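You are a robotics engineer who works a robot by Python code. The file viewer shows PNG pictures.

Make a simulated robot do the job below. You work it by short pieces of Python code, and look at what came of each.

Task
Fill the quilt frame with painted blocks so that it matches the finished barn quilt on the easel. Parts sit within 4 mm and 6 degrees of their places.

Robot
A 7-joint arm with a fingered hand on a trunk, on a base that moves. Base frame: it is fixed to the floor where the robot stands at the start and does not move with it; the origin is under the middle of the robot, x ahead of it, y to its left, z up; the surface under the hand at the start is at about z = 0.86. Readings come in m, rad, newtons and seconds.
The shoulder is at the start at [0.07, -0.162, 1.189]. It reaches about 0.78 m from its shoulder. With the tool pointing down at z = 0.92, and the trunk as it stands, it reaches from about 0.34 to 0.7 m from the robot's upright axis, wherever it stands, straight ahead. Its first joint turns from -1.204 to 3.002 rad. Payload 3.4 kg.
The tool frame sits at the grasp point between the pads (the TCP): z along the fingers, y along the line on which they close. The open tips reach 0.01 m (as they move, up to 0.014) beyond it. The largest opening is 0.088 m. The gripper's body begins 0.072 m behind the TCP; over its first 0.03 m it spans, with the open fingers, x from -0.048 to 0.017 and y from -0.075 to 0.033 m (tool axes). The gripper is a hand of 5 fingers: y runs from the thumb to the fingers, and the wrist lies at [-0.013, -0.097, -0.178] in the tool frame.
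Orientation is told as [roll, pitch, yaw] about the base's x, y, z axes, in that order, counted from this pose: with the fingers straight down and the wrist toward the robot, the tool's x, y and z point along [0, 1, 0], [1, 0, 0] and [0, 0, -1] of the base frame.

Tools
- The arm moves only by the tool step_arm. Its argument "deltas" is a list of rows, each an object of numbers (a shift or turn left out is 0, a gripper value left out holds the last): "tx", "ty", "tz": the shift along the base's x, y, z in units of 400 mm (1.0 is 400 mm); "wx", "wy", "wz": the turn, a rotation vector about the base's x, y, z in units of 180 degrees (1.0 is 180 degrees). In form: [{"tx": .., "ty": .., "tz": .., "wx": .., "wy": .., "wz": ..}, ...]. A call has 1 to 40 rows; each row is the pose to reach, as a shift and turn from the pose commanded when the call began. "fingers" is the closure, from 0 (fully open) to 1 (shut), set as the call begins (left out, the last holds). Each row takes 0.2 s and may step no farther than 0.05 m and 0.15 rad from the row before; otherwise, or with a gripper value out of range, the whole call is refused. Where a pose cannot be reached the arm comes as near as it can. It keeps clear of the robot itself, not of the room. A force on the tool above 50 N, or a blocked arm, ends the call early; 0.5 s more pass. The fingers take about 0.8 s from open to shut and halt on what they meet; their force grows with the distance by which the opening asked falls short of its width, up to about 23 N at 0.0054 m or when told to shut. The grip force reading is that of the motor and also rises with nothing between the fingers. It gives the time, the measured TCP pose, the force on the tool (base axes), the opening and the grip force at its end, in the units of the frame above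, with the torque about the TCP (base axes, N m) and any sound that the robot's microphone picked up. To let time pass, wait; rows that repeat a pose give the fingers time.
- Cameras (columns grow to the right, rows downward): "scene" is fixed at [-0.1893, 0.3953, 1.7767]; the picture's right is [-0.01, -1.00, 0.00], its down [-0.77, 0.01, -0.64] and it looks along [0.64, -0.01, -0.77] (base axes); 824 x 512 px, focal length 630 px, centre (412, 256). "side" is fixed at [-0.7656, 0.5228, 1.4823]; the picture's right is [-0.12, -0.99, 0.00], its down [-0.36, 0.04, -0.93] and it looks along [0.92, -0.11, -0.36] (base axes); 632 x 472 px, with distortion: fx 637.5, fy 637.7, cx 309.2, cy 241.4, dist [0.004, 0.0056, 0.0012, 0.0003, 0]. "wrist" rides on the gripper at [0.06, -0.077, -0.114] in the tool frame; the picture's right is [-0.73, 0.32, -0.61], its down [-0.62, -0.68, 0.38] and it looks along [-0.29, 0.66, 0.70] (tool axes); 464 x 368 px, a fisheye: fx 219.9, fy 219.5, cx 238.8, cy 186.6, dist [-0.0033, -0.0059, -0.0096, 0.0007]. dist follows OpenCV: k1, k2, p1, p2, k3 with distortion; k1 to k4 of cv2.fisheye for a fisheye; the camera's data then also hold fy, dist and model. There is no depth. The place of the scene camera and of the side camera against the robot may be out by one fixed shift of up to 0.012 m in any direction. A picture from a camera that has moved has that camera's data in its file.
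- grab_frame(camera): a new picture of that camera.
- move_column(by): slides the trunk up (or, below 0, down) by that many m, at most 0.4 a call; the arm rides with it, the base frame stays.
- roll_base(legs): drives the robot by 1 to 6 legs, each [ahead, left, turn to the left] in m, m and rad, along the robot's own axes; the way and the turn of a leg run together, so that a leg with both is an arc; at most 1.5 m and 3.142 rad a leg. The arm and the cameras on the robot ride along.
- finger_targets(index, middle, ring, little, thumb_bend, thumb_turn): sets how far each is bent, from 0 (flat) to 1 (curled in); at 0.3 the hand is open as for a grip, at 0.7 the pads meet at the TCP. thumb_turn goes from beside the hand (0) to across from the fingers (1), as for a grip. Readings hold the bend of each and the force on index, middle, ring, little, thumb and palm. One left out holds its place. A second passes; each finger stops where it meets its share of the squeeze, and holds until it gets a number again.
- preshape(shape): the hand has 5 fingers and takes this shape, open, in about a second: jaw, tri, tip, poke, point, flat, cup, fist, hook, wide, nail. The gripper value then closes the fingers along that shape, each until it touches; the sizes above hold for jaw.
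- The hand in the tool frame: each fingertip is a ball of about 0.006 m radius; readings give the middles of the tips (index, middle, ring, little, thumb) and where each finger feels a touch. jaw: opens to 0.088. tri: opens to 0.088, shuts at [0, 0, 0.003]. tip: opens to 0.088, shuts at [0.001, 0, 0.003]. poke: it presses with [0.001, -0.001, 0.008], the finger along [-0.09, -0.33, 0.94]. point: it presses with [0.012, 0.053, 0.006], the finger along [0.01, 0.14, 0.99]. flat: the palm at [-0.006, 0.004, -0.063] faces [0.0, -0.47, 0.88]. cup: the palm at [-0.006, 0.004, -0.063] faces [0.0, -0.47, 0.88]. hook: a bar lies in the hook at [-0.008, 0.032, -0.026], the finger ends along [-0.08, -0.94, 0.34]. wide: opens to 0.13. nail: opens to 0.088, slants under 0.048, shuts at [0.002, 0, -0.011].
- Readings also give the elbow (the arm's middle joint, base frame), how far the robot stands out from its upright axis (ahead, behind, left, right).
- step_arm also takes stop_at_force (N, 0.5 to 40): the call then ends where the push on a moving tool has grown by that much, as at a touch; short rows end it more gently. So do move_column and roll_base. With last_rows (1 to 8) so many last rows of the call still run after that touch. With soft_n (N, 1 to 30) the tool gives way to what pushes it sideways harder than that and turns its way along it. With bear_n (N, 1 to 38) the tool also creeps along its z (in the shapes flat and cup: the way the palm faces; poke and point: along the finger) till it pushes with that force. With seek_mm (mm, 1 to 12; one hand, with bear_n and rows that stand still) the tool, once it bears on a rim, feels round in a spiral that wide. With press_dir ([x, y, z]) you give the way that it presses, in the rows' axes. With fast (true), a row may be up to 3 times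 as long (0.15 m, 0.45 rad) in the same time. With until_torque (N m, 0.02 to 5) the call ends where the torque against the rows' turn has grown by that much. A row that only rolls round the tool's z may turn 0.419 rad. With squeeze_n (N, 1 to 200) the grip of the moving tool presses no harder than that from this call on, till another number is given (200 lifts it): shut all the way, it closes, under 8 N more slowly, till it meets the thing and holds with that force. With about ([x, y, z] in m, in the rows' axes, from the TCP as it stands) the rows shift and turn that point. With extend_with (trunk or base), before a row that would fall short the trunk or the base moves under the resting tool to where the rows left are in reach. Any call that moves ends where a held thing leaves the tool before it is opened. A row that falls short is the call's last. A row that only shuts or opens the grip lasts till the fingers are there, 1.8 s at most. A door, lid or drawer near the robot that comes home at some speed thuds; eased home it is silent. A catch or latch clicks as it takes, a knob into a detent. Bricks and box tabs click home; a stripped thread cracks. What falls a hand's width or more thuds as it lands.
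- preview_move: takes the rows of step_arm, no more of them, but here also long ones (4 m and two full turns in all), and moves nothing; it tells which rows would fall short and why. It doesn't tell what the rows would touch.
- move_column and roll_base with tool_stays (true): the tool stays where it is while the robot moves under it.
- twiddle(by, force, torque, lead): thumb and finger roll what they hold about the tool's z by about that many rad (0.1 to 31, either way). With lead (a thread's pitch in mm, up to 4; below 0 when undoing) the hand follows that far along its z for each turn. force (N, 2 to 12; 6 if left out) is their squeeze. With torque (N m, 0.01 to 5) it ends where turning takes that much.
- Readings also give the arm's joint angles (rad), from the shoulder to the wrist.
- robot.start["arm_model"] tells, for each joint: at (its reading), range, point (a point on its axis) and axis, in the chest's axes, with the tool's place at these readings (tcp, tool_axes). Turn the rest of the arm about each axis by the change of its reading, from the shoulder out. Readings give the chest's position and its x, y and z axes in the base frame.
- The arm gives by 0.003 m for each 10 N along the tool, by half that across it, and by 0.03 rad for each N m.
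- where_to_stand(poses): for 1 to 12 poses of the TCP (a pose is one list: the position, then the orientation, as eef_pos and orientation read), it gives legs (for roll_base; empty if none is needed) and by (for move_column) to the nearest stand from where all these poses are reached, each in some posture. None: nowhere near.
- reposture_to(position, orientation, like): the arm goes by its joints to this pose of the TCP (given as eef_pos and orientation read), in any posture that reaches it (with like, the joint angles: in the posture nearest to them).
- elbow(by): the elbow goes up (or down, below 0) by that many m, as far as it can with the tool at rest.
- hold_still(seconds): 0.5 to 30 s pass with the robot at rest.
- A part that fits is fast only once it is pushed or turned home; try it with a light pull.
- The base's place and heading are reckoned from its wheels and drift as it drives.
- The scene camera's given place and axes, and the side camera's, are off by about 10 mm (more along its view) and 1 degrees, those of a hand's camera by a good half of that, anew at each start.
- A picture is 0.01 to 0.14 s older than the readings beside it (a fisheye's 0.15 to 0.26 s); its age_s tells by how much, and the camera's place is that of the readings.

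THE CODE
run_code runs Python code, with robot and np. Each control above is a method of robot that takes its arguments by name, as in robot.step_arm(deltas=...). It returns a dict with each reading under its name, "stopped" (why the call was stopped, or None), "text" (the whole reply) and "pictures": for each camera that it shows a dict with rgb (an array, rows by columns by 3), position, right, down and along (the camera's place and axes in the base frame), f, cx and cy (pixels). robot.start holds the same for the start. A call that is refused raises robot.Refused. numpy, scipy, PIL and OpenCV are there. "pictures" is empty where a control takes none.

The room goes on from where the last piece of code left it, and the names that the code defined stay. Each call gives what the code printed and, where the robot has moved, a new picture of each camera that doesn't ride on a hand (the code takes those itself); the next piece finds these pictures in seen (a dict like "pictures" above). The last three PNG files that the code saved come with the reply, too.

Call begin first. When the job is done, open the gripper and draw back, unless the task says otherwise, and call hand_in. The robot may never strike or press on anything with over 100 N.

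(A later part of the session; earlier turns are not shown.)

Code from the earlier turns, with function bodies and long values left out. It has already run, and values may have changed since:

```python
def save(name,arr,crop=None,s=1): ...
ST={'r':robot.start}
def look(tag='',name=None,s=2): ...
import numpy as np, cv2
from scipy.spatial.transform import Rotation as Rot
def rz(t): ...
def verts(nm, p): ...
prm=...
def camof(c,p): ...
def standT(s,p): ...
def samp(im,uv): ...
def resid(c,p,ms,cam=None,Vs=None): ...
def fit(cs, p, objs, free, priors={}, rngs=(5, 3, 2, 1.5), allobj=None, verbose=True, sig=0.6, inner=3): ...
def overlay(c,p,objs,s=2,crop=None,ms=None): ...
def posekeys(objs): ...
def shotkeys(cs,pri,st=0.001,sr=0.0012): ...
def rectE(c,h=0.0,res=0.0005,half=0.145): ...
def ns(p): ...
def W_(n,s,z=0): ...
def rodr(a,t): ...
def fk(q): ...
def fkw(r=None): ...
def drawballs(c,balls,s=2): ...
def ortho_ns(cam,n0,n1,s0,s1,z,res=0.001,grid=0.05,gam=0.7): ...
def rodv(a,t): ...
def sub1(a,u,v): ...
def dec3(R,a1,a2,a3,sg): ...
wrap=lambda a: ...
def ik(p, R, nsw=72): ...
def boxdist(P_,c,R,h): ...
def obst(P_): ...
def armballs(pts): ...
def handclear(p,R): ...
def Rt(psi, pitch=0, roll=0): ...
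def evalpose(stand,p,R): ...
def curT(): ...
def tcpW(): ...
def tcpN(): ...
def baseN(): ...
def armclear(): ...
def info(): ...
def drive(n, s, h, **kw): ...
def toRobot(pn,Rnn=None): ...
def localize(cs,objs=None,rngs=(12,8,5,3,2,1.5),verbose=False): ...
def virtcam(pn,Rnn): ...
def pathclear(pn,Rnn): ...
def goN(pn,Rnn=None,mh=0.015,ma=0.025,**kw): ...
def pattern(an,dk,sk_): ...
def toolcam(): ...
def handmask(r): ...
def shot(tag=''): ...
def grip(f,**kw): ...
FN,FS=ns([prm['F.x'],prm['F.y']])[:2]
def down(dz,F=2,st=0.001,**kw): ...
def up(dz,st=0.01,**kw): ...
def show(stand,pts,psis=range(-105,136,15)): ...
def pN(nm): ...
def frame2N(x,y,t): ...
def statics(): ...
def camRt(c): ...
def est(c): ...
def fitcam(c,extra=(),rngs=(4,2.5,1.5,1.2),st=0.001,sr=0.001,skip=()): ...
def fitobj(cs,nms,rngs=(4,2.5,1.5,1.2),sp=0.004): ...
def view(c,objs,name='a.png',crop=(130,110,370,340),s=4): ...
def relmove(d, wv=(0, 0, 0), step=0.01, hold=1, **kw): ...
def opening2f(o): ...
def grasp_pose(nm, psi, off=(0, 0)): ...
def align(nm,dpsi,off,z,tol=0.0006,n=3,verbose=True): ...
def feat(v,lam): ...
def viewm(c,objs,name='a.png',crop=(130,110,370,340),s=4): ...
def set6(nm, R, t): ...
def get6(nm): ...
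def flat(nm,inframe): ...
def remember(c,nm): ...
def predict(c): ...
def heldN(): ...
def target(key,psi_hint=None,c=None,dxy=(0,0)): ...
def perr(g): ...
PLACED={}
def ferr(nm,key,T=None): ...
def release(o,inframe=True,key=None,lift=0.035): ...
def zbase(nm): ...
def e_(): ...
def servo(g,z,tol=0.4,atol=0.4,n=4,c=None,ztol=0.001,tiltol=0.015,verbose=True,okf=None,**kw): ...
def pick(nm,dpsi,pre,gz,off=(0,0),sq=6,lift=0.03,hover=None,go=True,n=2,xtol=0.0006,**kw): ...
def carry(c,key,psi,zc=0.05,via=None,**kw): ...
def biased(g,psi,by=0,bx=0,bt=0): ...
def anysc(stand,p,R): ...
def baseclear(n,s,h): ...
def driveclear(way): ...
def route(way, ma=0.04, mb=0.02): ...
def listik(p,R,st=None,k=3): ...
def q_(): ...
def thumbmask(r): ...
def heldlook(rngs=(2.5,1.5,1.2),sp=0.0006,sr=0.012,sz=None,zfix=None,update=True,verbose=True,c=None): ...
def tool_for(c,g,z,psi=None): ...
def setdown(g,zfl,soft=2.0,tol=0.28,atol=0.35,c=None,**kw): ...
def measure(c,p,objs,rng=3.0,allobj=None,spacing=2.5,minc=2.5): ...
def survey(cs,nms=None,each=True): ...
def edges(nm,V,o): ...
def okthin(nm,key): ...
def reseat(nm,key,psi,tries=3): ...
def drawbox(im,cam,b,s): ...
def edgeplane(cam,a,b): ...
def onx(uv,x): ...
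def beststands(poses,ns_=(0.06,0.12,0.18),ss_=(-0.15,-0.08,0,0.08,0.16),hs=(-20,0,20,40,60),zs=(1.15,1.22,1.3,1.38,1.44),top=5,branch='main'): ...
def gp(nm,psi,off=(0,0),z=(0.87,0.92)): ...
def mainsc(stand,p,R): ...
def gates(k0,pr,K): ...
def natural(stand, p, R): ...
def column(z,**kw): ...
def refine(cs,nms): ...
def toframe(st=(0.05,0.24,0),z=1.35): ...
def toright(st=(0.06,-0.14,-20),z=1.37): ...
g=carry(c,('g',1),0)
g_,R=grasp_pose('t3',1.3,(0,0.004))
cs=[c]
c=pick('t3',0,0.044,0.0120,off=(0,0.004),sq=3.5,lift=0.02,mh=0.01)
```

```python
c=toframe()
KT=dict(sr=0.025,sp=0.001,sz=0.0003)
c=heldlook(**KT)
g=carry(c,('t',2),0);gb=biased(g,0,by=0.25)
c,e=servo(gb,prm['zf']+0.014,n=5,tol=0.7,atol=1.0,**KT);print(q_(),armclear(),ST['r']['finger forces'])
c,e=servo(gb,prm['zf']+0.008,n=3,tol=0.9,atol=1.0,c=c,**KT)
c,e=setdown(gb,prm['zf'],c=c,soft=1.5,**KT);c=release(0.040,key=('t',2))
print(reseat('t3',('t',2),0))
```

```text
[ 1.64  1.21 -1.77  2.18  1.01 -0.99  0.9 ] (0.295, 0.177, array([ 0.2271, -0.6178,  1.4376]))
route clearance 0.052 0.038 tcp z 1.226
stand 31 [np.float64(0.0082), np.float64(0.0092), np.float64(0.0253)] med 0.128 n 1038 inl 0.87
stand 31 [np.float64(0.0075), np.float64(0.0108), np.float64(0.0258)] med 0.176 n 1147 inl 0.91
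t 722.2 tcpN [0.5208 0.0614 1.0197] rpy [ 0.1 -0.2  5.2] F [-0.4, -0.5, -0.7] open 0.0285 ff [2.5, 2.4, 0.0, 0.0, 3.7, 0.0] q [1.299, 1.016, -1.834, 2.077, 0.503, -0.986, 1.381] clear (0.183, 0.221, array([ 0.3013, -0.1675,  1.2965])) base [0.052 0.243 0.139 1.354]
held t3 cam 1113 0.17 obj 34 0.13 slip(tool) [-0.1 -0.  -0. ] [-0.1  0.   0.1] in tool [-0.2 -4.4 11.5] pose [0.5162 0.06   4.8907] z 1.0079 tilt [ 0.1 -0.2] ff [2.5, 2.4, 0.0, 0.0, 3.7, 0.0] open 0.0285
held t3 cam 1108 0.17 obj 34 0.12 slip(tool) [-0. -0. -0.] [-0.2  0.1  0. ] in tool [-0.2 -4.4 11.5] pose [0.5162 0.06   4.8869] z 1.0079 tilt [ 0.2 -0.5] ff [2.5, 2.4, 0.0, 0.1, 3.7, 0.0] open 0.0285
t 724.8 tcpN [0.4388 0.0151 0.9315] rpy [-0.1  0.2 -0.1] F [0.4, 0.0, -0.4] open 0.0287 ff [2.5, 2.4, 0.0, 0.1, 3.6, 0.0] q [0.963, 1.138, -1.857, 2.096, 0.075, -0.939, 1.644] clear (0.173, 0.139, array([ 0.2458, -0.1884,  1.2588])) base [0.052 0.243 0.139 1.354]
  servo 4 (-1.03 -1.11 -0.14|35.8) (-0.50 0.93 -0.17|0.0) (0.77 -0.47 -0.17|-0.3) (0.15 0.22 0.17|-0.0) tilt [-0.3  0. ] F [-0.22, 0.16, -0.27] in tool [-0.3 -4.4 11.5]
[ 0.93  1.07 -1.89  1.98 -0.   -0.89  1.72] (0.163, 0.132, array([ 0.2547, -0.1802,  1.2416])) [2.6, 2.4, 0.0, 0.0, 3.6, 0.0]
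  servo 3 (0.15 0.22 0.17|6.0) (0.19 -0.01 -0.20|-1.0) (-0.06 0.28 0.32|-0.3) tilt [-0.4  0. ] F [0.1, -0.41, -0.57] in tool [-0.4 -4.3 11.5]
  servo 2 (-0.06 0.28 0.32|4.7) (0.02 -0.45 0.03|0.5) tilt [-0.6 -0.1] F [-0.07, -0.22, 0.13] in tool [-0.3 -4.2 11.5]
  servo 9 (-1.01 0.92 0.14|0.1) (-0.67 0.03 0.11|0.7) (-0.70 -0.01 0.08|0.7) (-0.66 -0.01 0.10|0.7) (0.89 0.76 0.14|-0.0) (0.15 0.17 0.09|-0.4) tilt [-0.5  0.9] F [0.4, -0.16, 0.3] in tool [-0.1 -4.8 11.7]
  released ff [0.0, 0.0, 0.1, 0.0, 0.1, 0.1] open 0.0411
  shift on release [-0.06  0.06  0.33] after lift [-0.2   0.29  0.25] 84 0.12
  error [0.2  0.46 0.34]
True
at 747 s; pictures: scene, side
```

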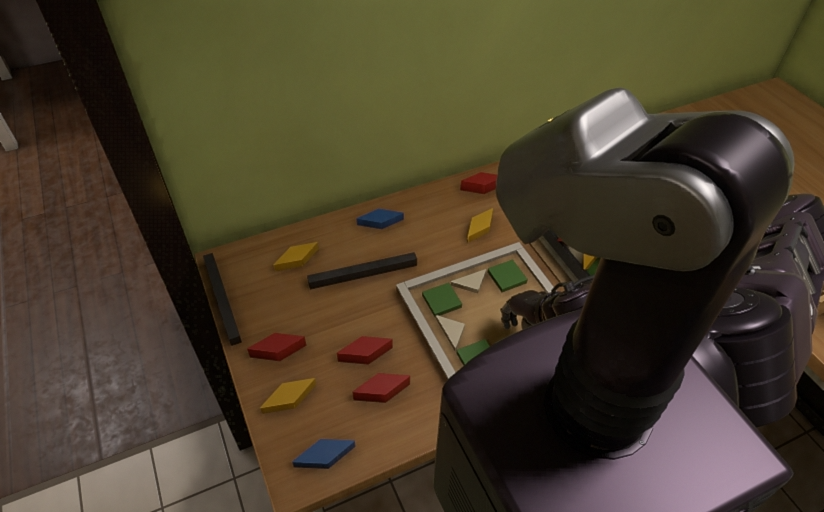

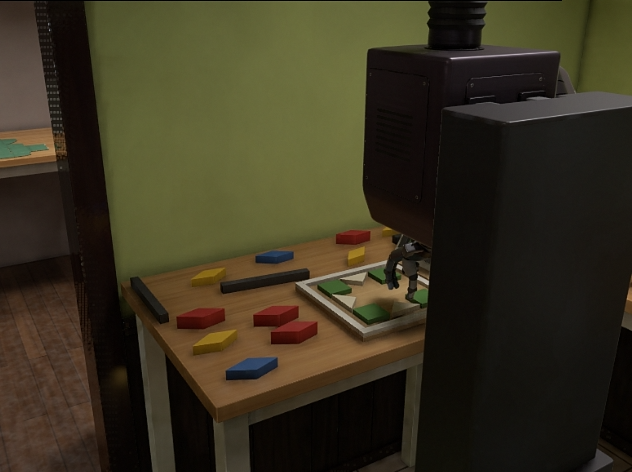

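```python
print(pN('t4'))
g_,R=grasp_pose('t4',pN('t4')[2],(0,0.003))
for st in[(0.18,-0.14,0,1.25),(0.18,-0.14,10,1.27),(0.18,-0.14,20,1.28),(0.19,-0.14,15,1.32)]:
    print(st,round(baseclear(*st[:3]),3))
    for z in(0.87,0.93): print('  ',natural(st,(g_[0],g_[1],z),R),round(handclear(np.array([g_[0],g_[1],z]),R),3))
```

```text
[ 0.8408 -0.3948  7.5827]
(0.18, -0.14, 0, 1.25) 0.038
   (array([ 1.33,  0.53, -2.  ,  0.74,  1.79, -0.4 ,  0.1 ]), np.float64(0.083), np.float64(0.56), array([ 0.52, -0.43,  1.17]), 'worst cl', np.float64(-0.01)) 0.008
   (array([ 1.47,  0.63, -1.99,  0.95,  1.6 , -0.5 ,  0.3 ]), np.float64(0.087), np.float64(0.57), array([ 0.51, -0.46,  1.21]), 'worst cl', np.float64(-0.014)) 0.008
(0.18, -0.14, 10, 1.27) 0.038
   (array([ 1.27,  0.79, -1.97,  0.89,  1.61, -0.33,  0.28]), np.float64(0.092), np.float64(0.6), array([ 0.53, -0.44,  1.19]), 'worst cl', np.float64(-0.002)) 0.008
   (array([ 1.43,  0.89, -1.98,  1.09,  1.46, -0.45,  0.43]), np.float64(0.087), np.float64(0.58), array([ 0.52, -0.47,  1.23]), 'worst cl', np.float64(-0.003)) 0.008
(0.18, -0.14, 20, 1.28) 0.038
   (array([ 1.24,  1.02, -2.02,  1.  ,  1.55, -0.24,  0.41]), np.float64(0.091), np.float64(0.54), array([ 0.54, -0.44,  1.21]), 'worst cl', np.float64(0.011)) 0.008
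   (array([ 1.36,  1.15, -1.94,  1.19,  1.37, -0.41,  0.5 ]), np.float64(0.087), np.float64(0.63), array([ 0.53, -0.47,  1.24]), 'worst cl', np.float64(0.023)) 0.008
(0.19, -0.14, 15, 1.32) 0.038
   (array([ 1.12,  0.84, -1.95,  0.82,  1.71, -0.21,  0.2 ]), np.float64(0.089), np.float64(0.61), array([ 0.55, -0.43,  1.21]), 'worst cl', np.float64(-0.001)) 0.008
   (array([ 1.32,  0.97, -2.03,  1.08,  1.38, -0.31,  0.54]), np.float64(0.087), np.float64(0.54), array([ 0.54, -0.46,  1.26]), 'worst cl', np.float64(0.012)) 0.008
at 747 s; pictures: none, as the robot has not moved
```

```python
def goS(pn,Rnn=None,seg=0.05,aseg=0.25,minarm=0.03,show_=False,**kw):
    p0,Ra=tcpN();Rnn=Ra if Rnn is None else Rnn;wv=Rot.from_matrix(Rnn@Ra.T).as_rotvec();d=np.asarray(pn)-p0
    n=int(np.ceil(max(np.linalg.norm(d)/seg,np.linalg.norm(wv)/aseg,1e-6)))
    for k in range(1,n+1):
        r=goN(p0+d*k/n,Rot.from_rotvec(wv*k/n).as_matrix()@Ra,step=0.025,astep=0.09,**kw);a=armclear()
        if show_ or k==n: print('  ',q_(),a)
        if r['stopped'] or a[0]<minarm: raise RuntimeError('stop: %s %s'%(r['stopped'],a))
c=toright((0.18,-0.14,10)) if False else None
def toright(st=(0.06,-0.14,-20),hturn=-12):
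    p,R=tcpN();b=baseN()
    if p[2]<0.97: up(0.97-p[2],0.02)
    pe=np.array([b[0],b[1],0])+rz(np.radians(b[2]))@[0.45,-0.17,0]
    goN((pe[0],pe[1],1.21-(1.44-b[3])),Rt(b[2]+10),step=0.035);column(1.44)
    if tcpN()[0][2]<1.2: up(1.21-tcpN()[0][2],0.02)
    b=baseN();n_=min(b[0],0.06)
    route([(n_,b[1],b[2]),(n_,st[1]+0.03,b[2]),(n_,st[1]+0.03,st[2]),(st[0],st[1],st[2])],mb=0.012)
    goS((st[0]+0.42,-0.46,1.21),Rt(10),seg=0.1)
    c=look('loc');localize([c],objs=statics());info();return c
c=toright((0.18,-0.14,10));cs=[c]
goS((0.68,-0.47,1.16),Rt(8));column(1.26);print(q_(),armclear());cs.append(look('v'))
goS((0.80,-0.42,0.93),Rt(8));cs.append(look('v'))
refine(cs,['t4','k3','k4','y4']);print(pN('t4'))
save('a.png',np.hstack([overlay(cs[-1],prm,['t4','k3','k4','y4'],2),ortho_ns(camof(cs[-1],prm),0.7,0.994,-0.55,-0.2,prm['zt'],0.0004,0.05)[:736] if False else overlay(cs[-2],prm,['t4','k3','k4','y4'],2)]))
save('b.png',ortho_ns(camof(cs[-1],prm),0.72,0.95,-0.5,-0.2,prm['zt'],0.0004,0.02))
```

```text
route clearance 0.098 0.038 tcp z 1.215
   [ 1.52  1.84 -1.7   2.21  1.17 -0.83  0.51] (0.292, 0.177, array([ 0.2727, -0.599 ,  1.4313]))
stand 34 [np.float64(0.0047), np.float64(0.0089), np.float64(0.032)] med 0.11 n 290 inl 0.93
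t 763.0 tcpN [ 0.601  -0.4613  1.2107] rpy [ 0.1 -0.  10.4] F [1.3, 0.0, -0.1] open 0.0411 ff [0.0, 0.0, 0.0, 0.0, 0.0, 0.0] q [1.518, 1.845, -1.702, 2.21, 1.169, -0.827, 0.51] clear (0.293, 0.177, array([ 0.2731, -0.6013,  1.4313])) base [ 0.177 -0.147 10.351  1.433]
   [ 1.44  1.57 -1.77  1.88  1.12 -0.67  0.56] (0.26, 0.162, array([ 0.3557, -0.5901,  1.4228]))
[ 1.44  1.57 -1.77  1.88  1.12 -0.67  0.56] (0.15, 0.098, array([ 0.3563, -0.5904,  1.2514]))
   [ 1.36  1.1  -1.82  1.37  1.18 -0.53  0.59] (0.096, 0.055, array([ 0.4779, -0.5221,  1.2194]))
refine 0.12 {'t4': [0.2, 0.8, 0.1], 'k3': [0.3, 0.4, 0.2], 'k4': [0.4, 0.6, -0.2], 'y4': [-0.5, -1.1, -0.9]}
[ 0.841 -0.394  7.661]
at 772 s; pictures: scene, side, a.png, b.png
```

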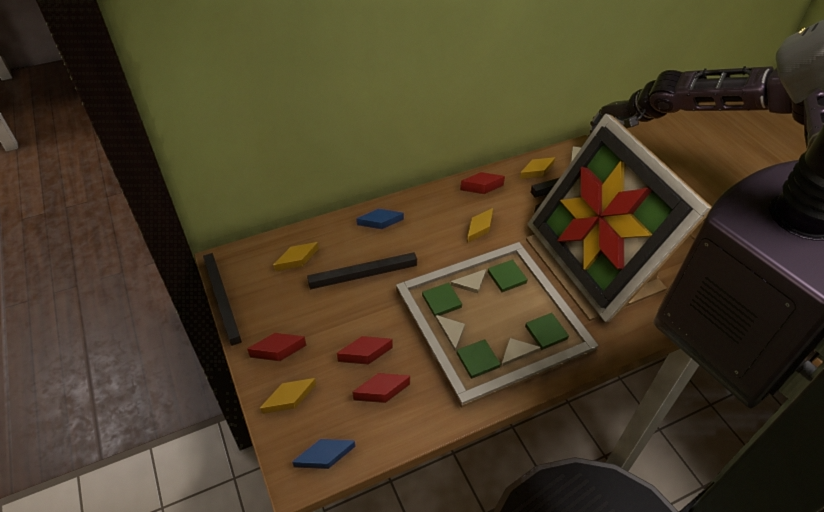

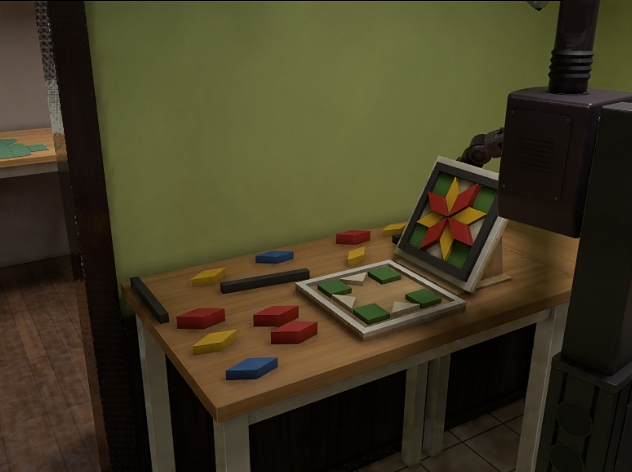

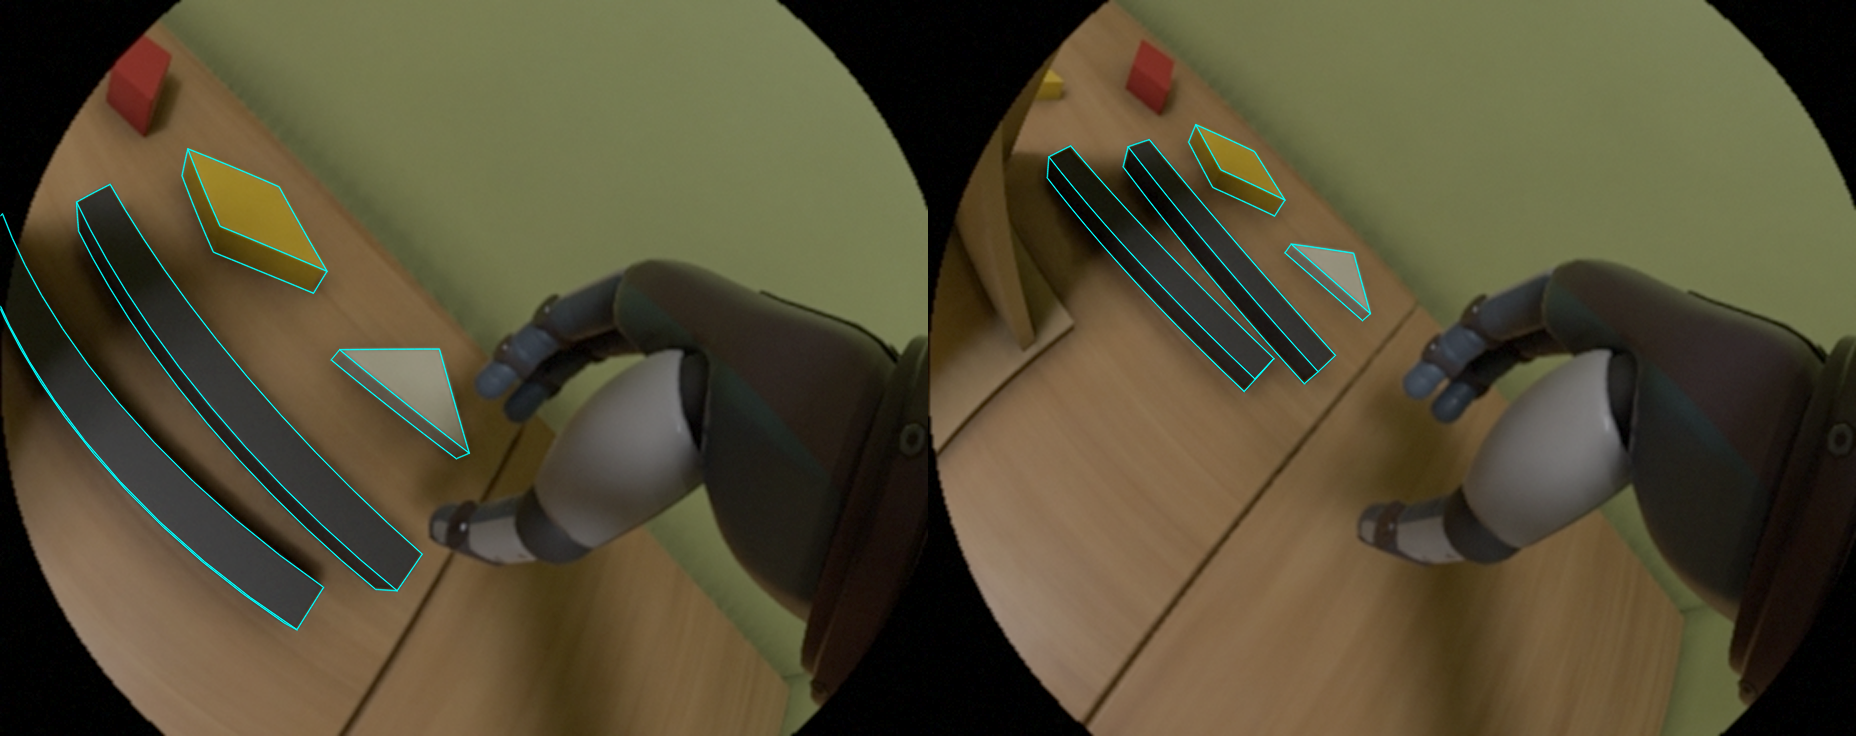

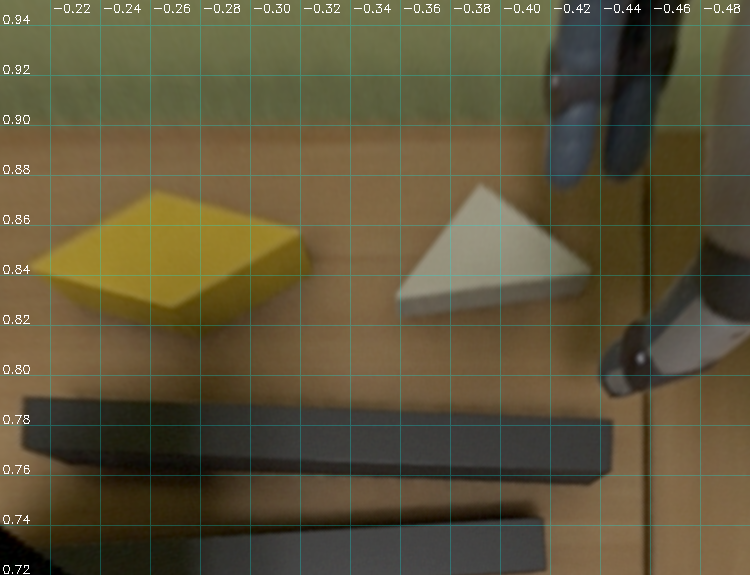

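```python
c=pick('t4',0,0.040,0.0120,off=(0,0.0035),sq=3.5,lift=0.035,mh=0.004);print(q_(),armclear())
goS((0.76,-0.45,0.94),Rt(8),mh=0.004);c=heldlook(**KT)
# stands for the right-hand triangle, hand turned to 90 degrees
p=np.array([FN,FS-0.079,0.883]);res_=[]
for n in(0.05,0.12,0.18):
  for s in(0.0,0.08,0.16,0.24):
    for h in(-20,0,20,40,60):
      if baseclear(n,s,h)<0.02: continue
      for z in(1.25,1.32,1.4):
        e=evalpose((n,s,h,z),p,Rt(90))
        if e is None: continue
        Q=e['Q'];ok=(Q[:,0]>0)&(Q[:,2]<-1.6)&(Q[:,2]>-2.3)&(np.abs(Q[:,4])<1.3)
        if ok.any():
            i=np.where(ok,np.abs(Q[:,2]+1.9),9).argmin();res_.append((min(e['mgs'][i],abs(Q[i,5])),(n,s,h,z),np.round(Q[i],2),round(e['cls'][ok].min(),3),np.round(e['els'][i],2)))
res_.sort(key=lambda t:-t[0])
for r_ in res_[:14]: print(*r_)
```

```text
aligned [ 0.3 -0.7 -0.5] [-0.2  0.1 -0.6]
  at grasp 2 [0.1 0.3 0.1] ff [0.0, 0.0, 0.0, 0.0, 0.0, 0.0]
  closed 0.0297 [2.0, 1.7, 0.0, 0.0, 2.9, 0.0] moved [-0.7 -0.1  0.6] 60 0.1 touch [[0.0044, 0.0172, 0.0032], [-0.0052, 0.0169, 0.0027], None, None, [-0.0002, -0.0171, 0.0033]]
held t4 cam 355 0.15 obj 74 0.14 slip(tool) [-0.1  0.   0.1] [-0.2  0.1 -0.3] in tool [ 0.  -3.8 12.2] pose [ 0.8397 -0.3947  8.6935] z 0.892 tilt [ 0.1 -0.2] ff [2.4, 2.1, 0.0, 0.0, 3.2, 0.0] open 0.0304
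[ 1.33  0.9  -1.83  1.08  1.36 -0.48  0.43] (0.087, 0.008, array([ 0.5191, -0.4749,  1.1999]))
   [ 1.38  1.26 -1.82  1.51  1.18 -0.54  0.55] (0.126, 0.076, array([ 0.4415, -0.552 ,  1.2287]))
held t4 cam 465 0.13 obj 71 0.18 slip(tool) [ 0.8 -0.2  0.1] [1.1 1.5 1. ] in tool [ 0.8 -4.  12.3] pose [ 0.757  -0.45    7.6913] z 0.9256 tilt [1.9 1.2] ff [2.3, 2.1, 0.0, 0.0, 3.0, 0.0] open 0.0288
0.6829096385924527 (0.05, 0.16, 20, 1.32) [ 0.97  1.28 -1.8   1.33 -0.57  0.73  1.23] 0.019 [ 0.35 -0.21  1.25]
0.6808577755394465 (0.12, 0.0, -20, 1.32) [ 1.14  0.28 -1.86  1.37 -1.3   0.69  2.05] -0.019 [ 0.37 -0.32  1.19]
0.6752923394288954 (0.12, 0.16, 0, 1.4) [ 0.94  0.84 -1.87  1.17 -0.69  0.68  1.22] 0.019 [ 0.37 -0.21  1.26]
0.6750472608690916 (0.05, 0.16, 40, 1.25) [ 0.9   1.8  -1.89  1.55 -0.23  0.72  0.99] 0.019 [ 0.37 -0.18  1.27]
0.6743129843095943 (0.18, 0.16, -20, 1.4) [ 0.98  0.57 -1.86  1.2  -1.    0.74  1.4 ] 0.019 [ 0.35 -0.23  1.24]
0.6716544586794817 (0.05, 0.08, 0, 1.4) [ 1.    0.54 -1.86  0.89 -0.69  0.74  1.32] 0.019 [ 0.35 -0.22  1.24]
0.6712185526984875 (0.12, 0.08, -20, 1.4) [ 1.    0.29 -1.89  0.99 -0.96  0.74  1.48] 0.016 [ 0.35 -0.24  1.23]
0.670137407283351 (0.12, 0.08, -20, 1.32) [ 1.17  0.43 -1.88  1.35 -1.11  0.74  1.79] -0.008 [ 0.34 -0.28  1.2 ]
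0.6673584064605418 (0.05, 0.08, 20, 1.25) [ 1.19  1.33 -1.79  1.69 -0.98  0.67  1.8 ] 0.0 [ 0.36 -0.29  1.21]
0.6619332222602003 (0.12, 0.16, 40, 1.4) [ 0.38  1.38 -1.9   1.3   0.63  0.68  0.16] 0.019 [ 0.49 -0.13  1.32]
0.6567634022671278 (0.05, 0.08, 0, 1.25) [ 1.34  0.82 -1.89  1.48 -0.98  0.76  1.83] -0.015 [ 0.34 -0.29  1.19]
0.655370016887026 (0.12, 0.24, 20, 1.32) [ 0.85  1.47 -1.84  1.38 -0.37  0.76  0.91] 0.019 [ 0.38 -0.16  1.28]
0.6510562374176021 (0.05, 0.16, 20, 1.4) [ 0.85  1.04 -1.91  0.96 -0.21  0.76  0.9 ] 0.019 [ 0.38 -0.16  1.27]
0.6463934928592567 (0.18, 0.16, -20, 1.32) [ 1.14  0.71 -1.86  1.52 -1.13  0.77  1.66] 0.004 [ 0.34 -0.26  1.21]
at 790 s; pictures: scene, side
```

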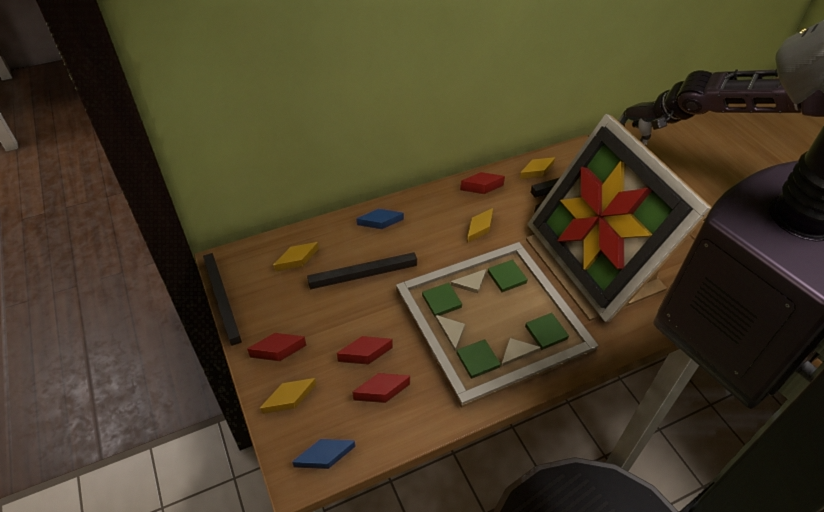

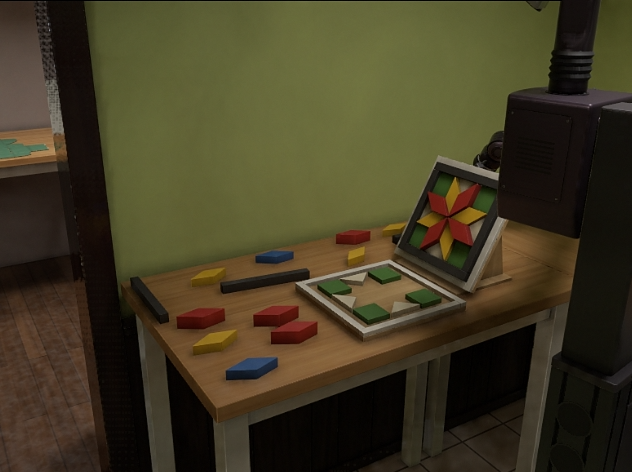

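```python
def natq(stand,p,R,q3=-1.9,sign=None):
    e=evalpose(stand,np.array(p),R)
    if e is None: return None
    Q=e['Q'];ok=(Q[:,0]>0)&(Q[:,2]<0)&(np.abs(Q[:,4])<np.pi/2)
    if not ok.any(): return None
    i=np.where(ok,np.abs(Q[:,2]-q3),9).argmin();return Q[i],e['cls'][i]
for st in[(0.1,0.24,20,1.37),(0.1,0.24,20,1.42),(0.1,0.24,0,1.40),(0.1,0.24,10,1.40)]:
    print(st)
    for p,psi in[((0.52,0.03,0.93),0),((0.52,0.03,0.93),20),((0.52,0.03,0.93),35),((0.52,0.03,0.93),50),((0.52,0.03,0.93),65),((0.52,0.03,0.93),80),((0.52,-0.02,0.92),90),((FN,FS-0.079,0.883),90)]:
        a=natq(st,p,Rt(psi));print('  ',p,psi,None if a is None else (np.round(a[0],2),round(a[1],3)))
```

```text
(0.1, 0.24, 20, 1.37)
   (0.52, 0.03, 0.93) 0 (array([ 0.73,  1.38, -1.79,  2.06, -0.11, -0.88,  1.98]), np.float64(0.162))
   (0.52, 0.03, 0.93) 20 (array([ 0.72,  1.44, -1.77,  1.99, -0.24, -0.56,  1.8 ]), np.float64(0.158))
   (0.52, 0.03, 0.93) 35 (array([ 0.84,  1.46, -1.89,  1.91, -0.34, -0.31,  1.71]), np.float64(0.15))
   (0.52, 0.03, 0.93) 50 (array([ 1.01,  1.45, -2.03,  1.82, -0.69, -0.07,  1.87]), np.float64(0.137))
   (0.52, 0.03, 0.93) 65 (array([ 0.75,  1.44, -1.69,  1.72, -0.61,  0.2 ,  1.57]), np.float64(0.127))
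   (0.52, 0.03, 0.93) 80 (array([ 0.99,  1.39, -1.93,  1.63, -0.53,  0.41,  1.32]), np.float64(0.124))
   (0.52, -0.02, 0.92) 90 (array([ 0.93,  1.37, -1.89,  1.4 , -0.42,  0.68,  1.02]), np.float64(0.075))
   (np.float64(0.5184782950003561), np.float64(-0.06428233178181103), 0.883) 90 (array([ 0.79,  1.27, -1.9 ,  1.09, -0.17,  0.82,  0.75]), np.float64(0.019))
(0.1, 0.24, 20, 1.42)
   (0.52, 0.03, 0.93) 0 (array([ 0.72,  1.25, -1.88,  1.88, -0.22, -0.85,  2.14]), np.float64(0.162))
   (0.52, 0.03, 0.93) 20 (array([ 0.71,  1.3 , -1.87,  1.81, -0.44, -0.55,  2.03]), np.float64(0.162))
   (0.52, 0.03, 0.93) 35 (array([ 0.76,  1.32, -1.91,  1.73, -0.7 , -0.33,  2.08]), np.float64(0.152))
   (0.52, 0.03, 0.93) 50 (array([ 0.82,  1.31, -1.96,  1.64, -1.47, -0.15,  2.66]), np.float64(0.137))
   (0.52, 0.03, 0.93) 65 (array([ 0.9 ,  1.29, -2.02,  1.55,  0.33,  0.22,  0.67]), np.float64(0.127))
   (0.52, 0.03, 0.93) 80 (array([ 0.83,  1.26, -1.88,  1.44, -0.26,  0.41,  1.04]), np.float64(0.124))
   (0.52, -0.02, 0.92) 90 (array([ 0.87,  1.22, -2.  ,  1.19, -0.15,  0.69,  0.78]), np.float64(0.075))
   (np.float64(0.5184782950003561), np.float64(-0.06428233178181103), 0.883) 90 (array([ 0.64,  1.07, -1.87,  0.79, -0.03,  0.92,  0.63]), np.float64(0.019))
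(0.1, 0.24, 0, 1.4)
   (0.52, 0.03, 0.93) 0 (array([ 0.96,  0.96, -1.9 ,  1.84,  0.05, -0.85,  1.73]), np.float64(0.157))
   (0.52, 0.03, 0.93) 20 (array([ 1.01,  1.  , -1.95,  1.78,  0.05, -0.52,  1.46]), np.float64(0.151))
   (0.52, 0.03, 0.93) 35 (array([ 0.97,  1.03, -1.86,  1.7 ,  0.36, -0.3 ,  0.91]), np.float64(0.143))
   (0.52, 0.03, 0.93) 50 (array([ 1.03,  1.01, -1.92,  1.61,  1.32, -0.17, -0.21]), np.float64(0.134))
   (0.52, 0.03, 0.93) 65 (array([ 1.09,  0.96, -1.97,  1.5 , -0.91,  0.3 ,  1.86]), np.float64(0.127))
   (0.52, 0.03, 0.93) 80 (array([ 1.07,  0.92, -1.89,  1.38, -0.83,  0.54,  1.56]), np.float64(0.124))
   (0.52, -0.02, 0.92) 90 (array([ 1.07,  0.89, -1.94,  1.14, -0.62,  0.79,  1.17]), np.float64(0.075))
   (np.float64(0.5184782950003561), np.float64(-0.06428233178181103), 0.883) 90 (array([ 0.93,  0.78, -1.87,  0.75, -0.49,  0.97,  0.93]), np.float64(0.019))
(0.1, 0.24, 10, 1.4)
   (0.52, 0.03, 0.93) 0 (array([ 0.85,  1.15, -1.85,  1.91, -0.05, -0.86,  1.87]), np.float64(0.161))
   (0.52, 0.03, 0.93) 20 (array([ 0.89,  1.2 , -1.89,  1.84, -0.13, -0.53,  1.65]), np.float64(0.155))
   (0.52, 0.03, 0.93) 35 (array([ 0.96,  1.21, -1.96,  1.77, -0.14, -0.28,  1.48]), np.float64(0.149))
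   (0.52, 0.03, 0.93) 50 (array([ 0.87,  1.21, -1.81,  1.68,  1.06, -0.09,  0.05]), np.float64(0.136))
   (0.52, 0.03, 0.93) 65 (array([ 0.96,  1.18, -1.89,  1.58, -0.77,  0.24,  1.71]), np.float64(0.127))
   (0.52, 0.03, 0.93) 80 (array([ 1.05,  1.12, -1.97,  1.47, -0.61,  0.45,  1.38]), np.float64(0.124))
   (0.52, -0.02, 0.92) 90 (array([ 0.93,  1.11, -1.82,  1.23, -0.58,  0.74,  1.12]), np.float64(0.075))
   (np.float64(0.5184782950003561), np.float64(-0.06428233178181103), 0.883) 90 (array([ 0.83,  1.  , -1.86,  0.88, -0.34,  0.9 ,  0.85]), np.float64(0.019))
at 790 s; pictures: none, as the robot has not moved
```

```python
goS((0.66,-0.46,1.0),Rt(10))
c=toframe((0.1,0.24,15),1.38);c=heldlook(**KT)
goS((0.52,0.03,0.93),Rt(15))
for psi in(30,42,54,66,78,90): goN((0.52,0.03,0.93),Rt(psi),astep=0.08);print(psi,q_(),armclear())
c=heldlook(**KT)
```

```text
[ 1.42  1.64 -1.73  2.    1.1  -0.72  0.58] (0.148, 0.091, array([ 0.3382, -0.5946,  1.2537]))
[ 1.54  1.65 -1.66  1.98  1.48 -0.81  0.09] (0.276, 0.169, array([ 0.3357, -0.5962,  1.4368]))
route clearance 0.056 0.031 tcp z 1.229
stand 38 [np.float64(0.0052), np.float64(0.0097), np.float64(0.0297)] med 0.183 n 1109 inl 0.84
stand 38 [np.float64(0.0025), np.float64(0.012), np.float64(0.032)] med 0.143 n 1162 inl 0.89
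t 808.0 tcpN [0.5169 0.0624 1.0421] rpy [ 0.3 -0.2  5.4] F [-0.2, 0.7, -0.1] open 0.0302 ff [2.3, 2.0, 0.1, 0.0, 3.2, 0.1] q [1.29, 1.459, -2.019, 2.353, 0.246, -0.988, 1.597] clear (0.211, 0.232, array([ 0.3396, -0.1711,  1.3514])) base [ 0.096  0.25  15.048  1.381]
held t4 cam 1139 0.15 obj 36 0.28 slip(tool) [0.2 0.1 0.2] [0.1 0.3 0.3] in tool [ 1.  -3.8 12.5] pose [0.5144 0.063  4.814 ] z 1.0299 tilt [2.1 0.9] ff [2.3, 2.0, 0.0, 0.0, 3.1, 0.0] open 0.0302
held t4 cam 1137 0.15 obj 38 0.15 slip(tool) [ 0.1 -0.1  0. ] [-0.4  0.6 -0.1] in tool [ 1.  -4.  12.5] pose [0.5142 0.0631 4.9032] z 1.0299 tilt [2.8 0.5] ff [2.1, 1.9, 0.0, 0.0, 3.0, 0.0] open 0.0297
   [ 1.    1.32 -2.04  1.94 -0.19 -0.61  1.84] (0.161, 0.156, array([ 0.3602, -0.154 ,  1.3139]))
30 [ 1.03  1.35 -2.06  1.9  -0.25 -0.39  1.68] (0.157, 0.155, array([ 0.3558, -0.1579,  1.3202]))
42 [ 1.02  1.35 -2.04  1.8  -0.35 -0.17  1.62] (0.143, 0.148, array([ 0.3559, -0.158 ,  1.3202]))
54 [ 1.14  1.33 -2.14  1.74 -0.38  0.02  1.51] (0.137, 0.144, array([ 0.3647, -0.1539,  1.3246]))
66 [ 1.14  1.31 -2.11  1.66 -0.45  0.2   1.42] (0.129, 0.142, array([ 0.369 , -0.1511,  1.3234]))
78 [ 1.05  1.29 -1.98  1.57 -0.56  0.41  1.37] (0.123, 0.136, array([ 0.3719, -0.1473,  1.3152]))
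90 [ 1.07  1.24 -1.96  1.49 -0.62  0.58  1.27] (0.124, 0.136, array([ 0.3827, -0.1389,  1.3109]))
held t4 cam 969 0.18 obj 77 0.14 slip(tool) [-0.   0.3 -0. ] [-0.3 -0.5 -1.1] in tool [ 1.  -3.7 12.5] pose [ 0.5212  0.0262 90.4223] z 0.9177 tilt [1.9 0.3] ff [1.5, 1.8, 0.1, 0.0, 2.5, 0.0] open 0.0283
at 820 s; pictures: scene, side
```

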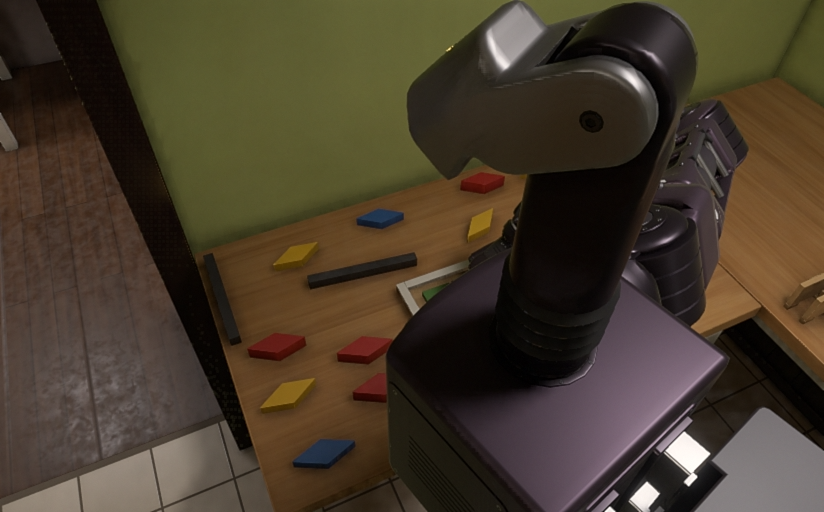

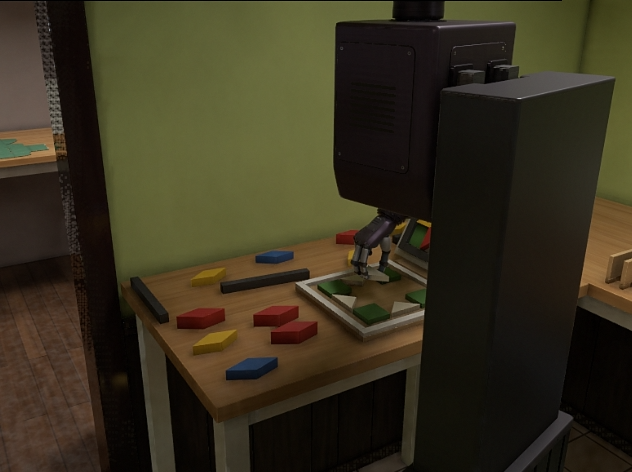

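```python
g=target(('t',3));gb=biased(g,90,by=0.25);pg,Rg=tool_for(c,gb,prm['zf']+0.025,90)
goS(pg+[0,0.02,0.005],Rg,seg=0.04,ma=0.015,minarm=0.015)
goN(pg,Rg,step=0.005,ma=0.015,stop_at_force=3);print(armclear())
c,e=servo(gb,prm['zf']+0.014,n=5,tol=0.7,atol=1.0,**KT);print(q_(),armclear(),ST['r']['finger forces'])
c,e=servo(gb,prm['zf']+0.008,n=3,tol=0.9,atol=1.0,c=c,**KT)
c,e=setdown(gb,prm['zf'],c=c,soft=1.5,**KT);print(armclear());c=release(0.040,key=('t',3))
print(okthin('t4',('t',3)))
```

```text
[ 0.91  1.25 -1.86  1.23 -0.43  0.78  0.99] (0.051, 0.063, array([ 0.3684, -0.1435,  1.2997]))
(0.032, 0.043, array([ 0.368 , -0.142 ,  1.2934]))
  servo 2 (1.38 0.11 -0.04|10.4) (0.21 0.01 0.10|0.3) tilt [1.7 0.7] F [0.33, 0.13, -0.3] in tool [ 1.  -3.7 12.5]
[ 0.82  1.21 -1.82  1.09 -0.35  0.84  0.87] (0.026, 0.038, array([ 0.3695, -0.1376,  1.2848])) [1.5, 1.8, 0.1, 0.0, 2.6, 0.1]
  servo 2 (0.21 0.01 0.10|6.3) (0.25 -0.03 -0.04|0.9) tilt [2.1 0.8] F [-0.06, -0.36, 0.35] in tool [ 1.  -3.8 12.5]
  servo 3 (0.25 -0.03 -0.04|5.9) (0.33 -1.11 0.10|-0.5) (0.36 -0.18 -0.04|0.2) tilt [1.4 0.8] F [-0.33, -0.02, 0.4] in tool [ 1.  -3.8 12.5]
  servo 16 (-0.46 0.17 0.01|-0.2) (-0.46 0.22 0.11|-0.1) (0.52 -0.00 0.14|0.1) (0.56 0.61 -0.40|0.3) (-0.73 0.34 -0.46|-0.3) (-0.24 -0.23 -0.04|-0.0) tilt [0.6 0.9] F [0.13, 0.0, -0.45] in tool [ 0.5 -4.2 12.6]
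(0.021, 0.032, array([ 0.3733, -0.13  ,  1.2729]))
  released ff [0.0, 0.0, 0.0, 0.1, 0.1, 0.0] open 0.0398
  shift on release [0.16 0.16 0.4 ] after lift [-0.14  0.21  0.54] 73 0.14
  error [-0.38  0.23  0.5 ]
True
at 850 s; pictures: scene, side
```

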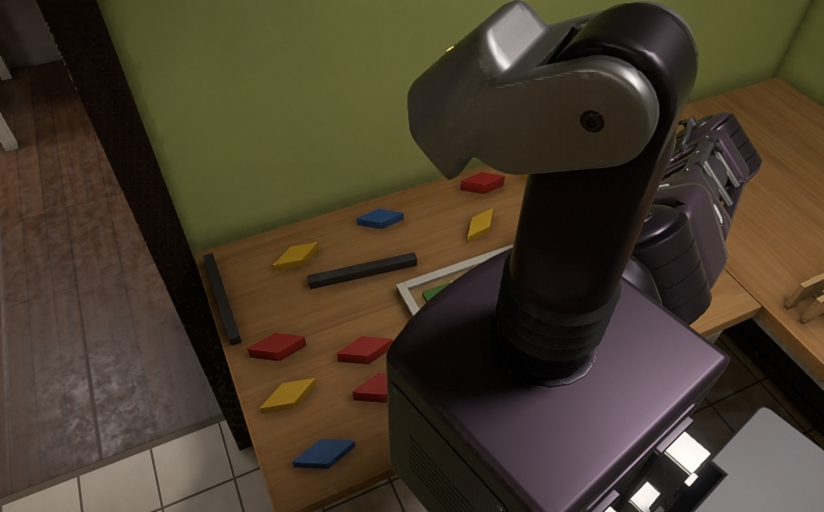

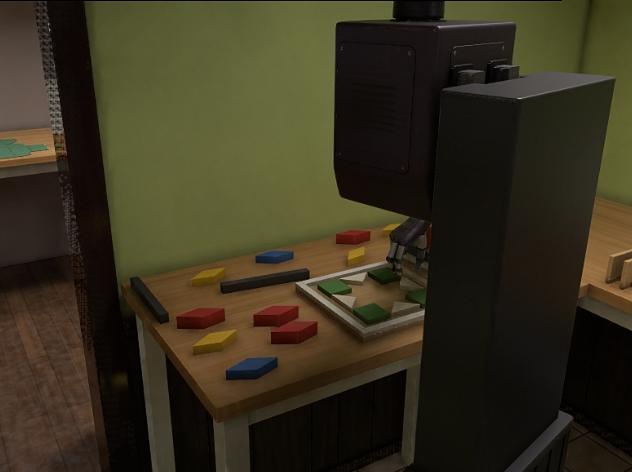

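```python
V3=[c]
goS((0.52,0.03,0.93),Rt(90),ma=0.015,minarm=0.015);V3.append(look('v'))
for psi in(78,66,54,42,30):
    goN((0.52,0.03,0.93),Rt(psi),astep=0.08);print(psi,q_(),armclear())
    if psi in(66,42): V3.append(look('v'))
for p,psi in[((0.52,-0.04,0.94),20),((0.58,-0.05,0.94),0),((0.60,0.04,0.94),-10),((0.52,0.0,0.95),-25),((0.48,-0.04,0.94),-5)]:
    goS(p,Rt(psi),seg=0.1);V3.append(look('v'))
survey(V3,each=False)
def slots():
    for k in range(4):
        a=k*np.pi/2+prm['F.t'];out=[]
        for nm in PLACED:
            if nm[0] not in'gt': continue
            V=(verts(nm,prm)-[prm['F.x'],prm['F.y'],0])@rz(a)
            if V[:,0].max()>0.09: out.append('%s %.2f'%(nm,(prm['Hi']-V[:,0].max()-prm['W_k'])*1e3))
        print('slot',k,out)
slots()
keep=dict(prm);pri={};sk=shotkeys(V3,pri,0.001,0.001);ks=posekeys(list(PLACED))
o=fit(V3,prm,statics(),sk+ks+['a_g','a_t','Hi','Ho','zf','h_F'],pri,rngs=(1.5,1.2),verbose=False)
print({k:(round(prm[k]*1e3,2),round(keep[k]*1e3,2)) for k in['a_g','a_t','Hi','Ho','zf','h_F']});slots();prm.update(keep)
save('a.png',overlay(V3[-2],prm,list(PLACED)+['Fi'],3))
```

```text
[ 1.08  1.24 -1.97  1.5  -0.62  0.58  1.28] (0.126, 0.137, array([ 0.3815, -0.1385,  1.3114]))
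78 [ 1.04  1.29 -1.96  1.57 -0.56  0.41  1.36] (0.123, 0.136, array([ 0.3689, -0.1478,  1.3157]))
66 [ 1.05  1.32 -2.01  1.66 -0.55  0.21  1.5 ] (0.127, 0.14, array([ 0.3614, -0.1533,  1.3201]))
54 [ 1.08  1.34 -2.07  1.73 -0.48  0.03  1.61] (0.134, 0.143, array([ 0.3582, -0.1561,  1.3234]))
42 [ 1.11  1.34 -2.14  1.81 -0.39 -0.18  1.67] (0.144, 0.149, array([ 0.3579, -0.1565,  1.3255]))
30 [ 1.06  1.34 -2.11  1.88 -0.31 -0.39  1.75] (0.156, 0.152, array([ 0.3565, -0.1562,  1.3212]))
   [ 1.01  1.48 -2.04  1.83 -0.32 -0.31  1.85] (0.118, 0.101, array([ 0.3235, -0.176 ,  1.3407]))
   [ 1.13  1.36 -2.09  1.73  0.02 -0.51  1.87] (0.135, 0.086, array([ 0.3564, -0.1584,  1.3304]))
   [ 1.16  1.13 -2.05  1.81  0.21 -0.88  1.95] (0.187, 0.162, array([ 0.4101, -0.114 ,  1.3053]))
   [ 1.02  1.29 -2.01  2.07  0.11 -1.15  2.2 ] (0.176, 0.127, array([ 0.3683, -0.147 ,  1.3109]))
   [ 0.93  1.47 -2.08  2.04 -0.25 -0.79  2.12] (0.164, 0.093, array([ 0.3211, -0.1759,  1.3361]))
g1 ('g', 0) [ 0.12  0.44 -0.09] sd [0.06 0.07]
t1 ('t', 1) [0.23 0.1  0.15] sd [0.07 0.05]
t2 ('t', 0) [ 0.42 -0.32 -0.22] sd [0.07 0.09]
g2 ('g', 3) [ 0.64 -0.53  0.24] sd [0.09 0.1 ]
g3 ('g', 2) [-0.09 -0.38  0.21] sd [0.06 0.07]
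g4 ('g', 1) [-0.51  0.01 -0.54] sd [0.06 0.06]
t3 ('t', 2) [0.08 0.4  0.24] sd [0.05 0.07]
t4 ('t', 3) [-0.32  0.04  0.42] sd [0.08 0.06]
slot 0 ['g1 1.57', 't2 0.89', 'g2 0.97']
slot 1 ['g1 1.25', 't1 1.25', 'g4 1.47']
slot 2 ['g3 1.55', 'g4 0.97', 't3 1.37']
slot 3 ['g2 1.09', 'g3 1.26', 't4 1.21']
{'a_g': (np.float64(54.86), np.float64(54.9)), 'a_t': (np.float64(54.36), np.float64(54.87)), 'Hi': (np.float64(115.98), np.float64(116.22)), 'Ho': (np.float64(131.86), np.float64(132.22)), 'zf': (np.float64(870.68), np.float64(870.19)), 'h_F': (np.float64(8.74), np.float64(8.75))}
slot 0 ['g1 1.58', 't2 1.04', 'g2 0.95']
slot 1 ['g1 1.20', 't1 1.37', 'g4 1.45']
slot 2 ['g3 1.51', 'g4 0.86', 't3 1.44']
slot 3 ['g2 1.13', 'g3 1.23', 't4 1.30']
at 870 s; pictures: scene, side, a.png
```

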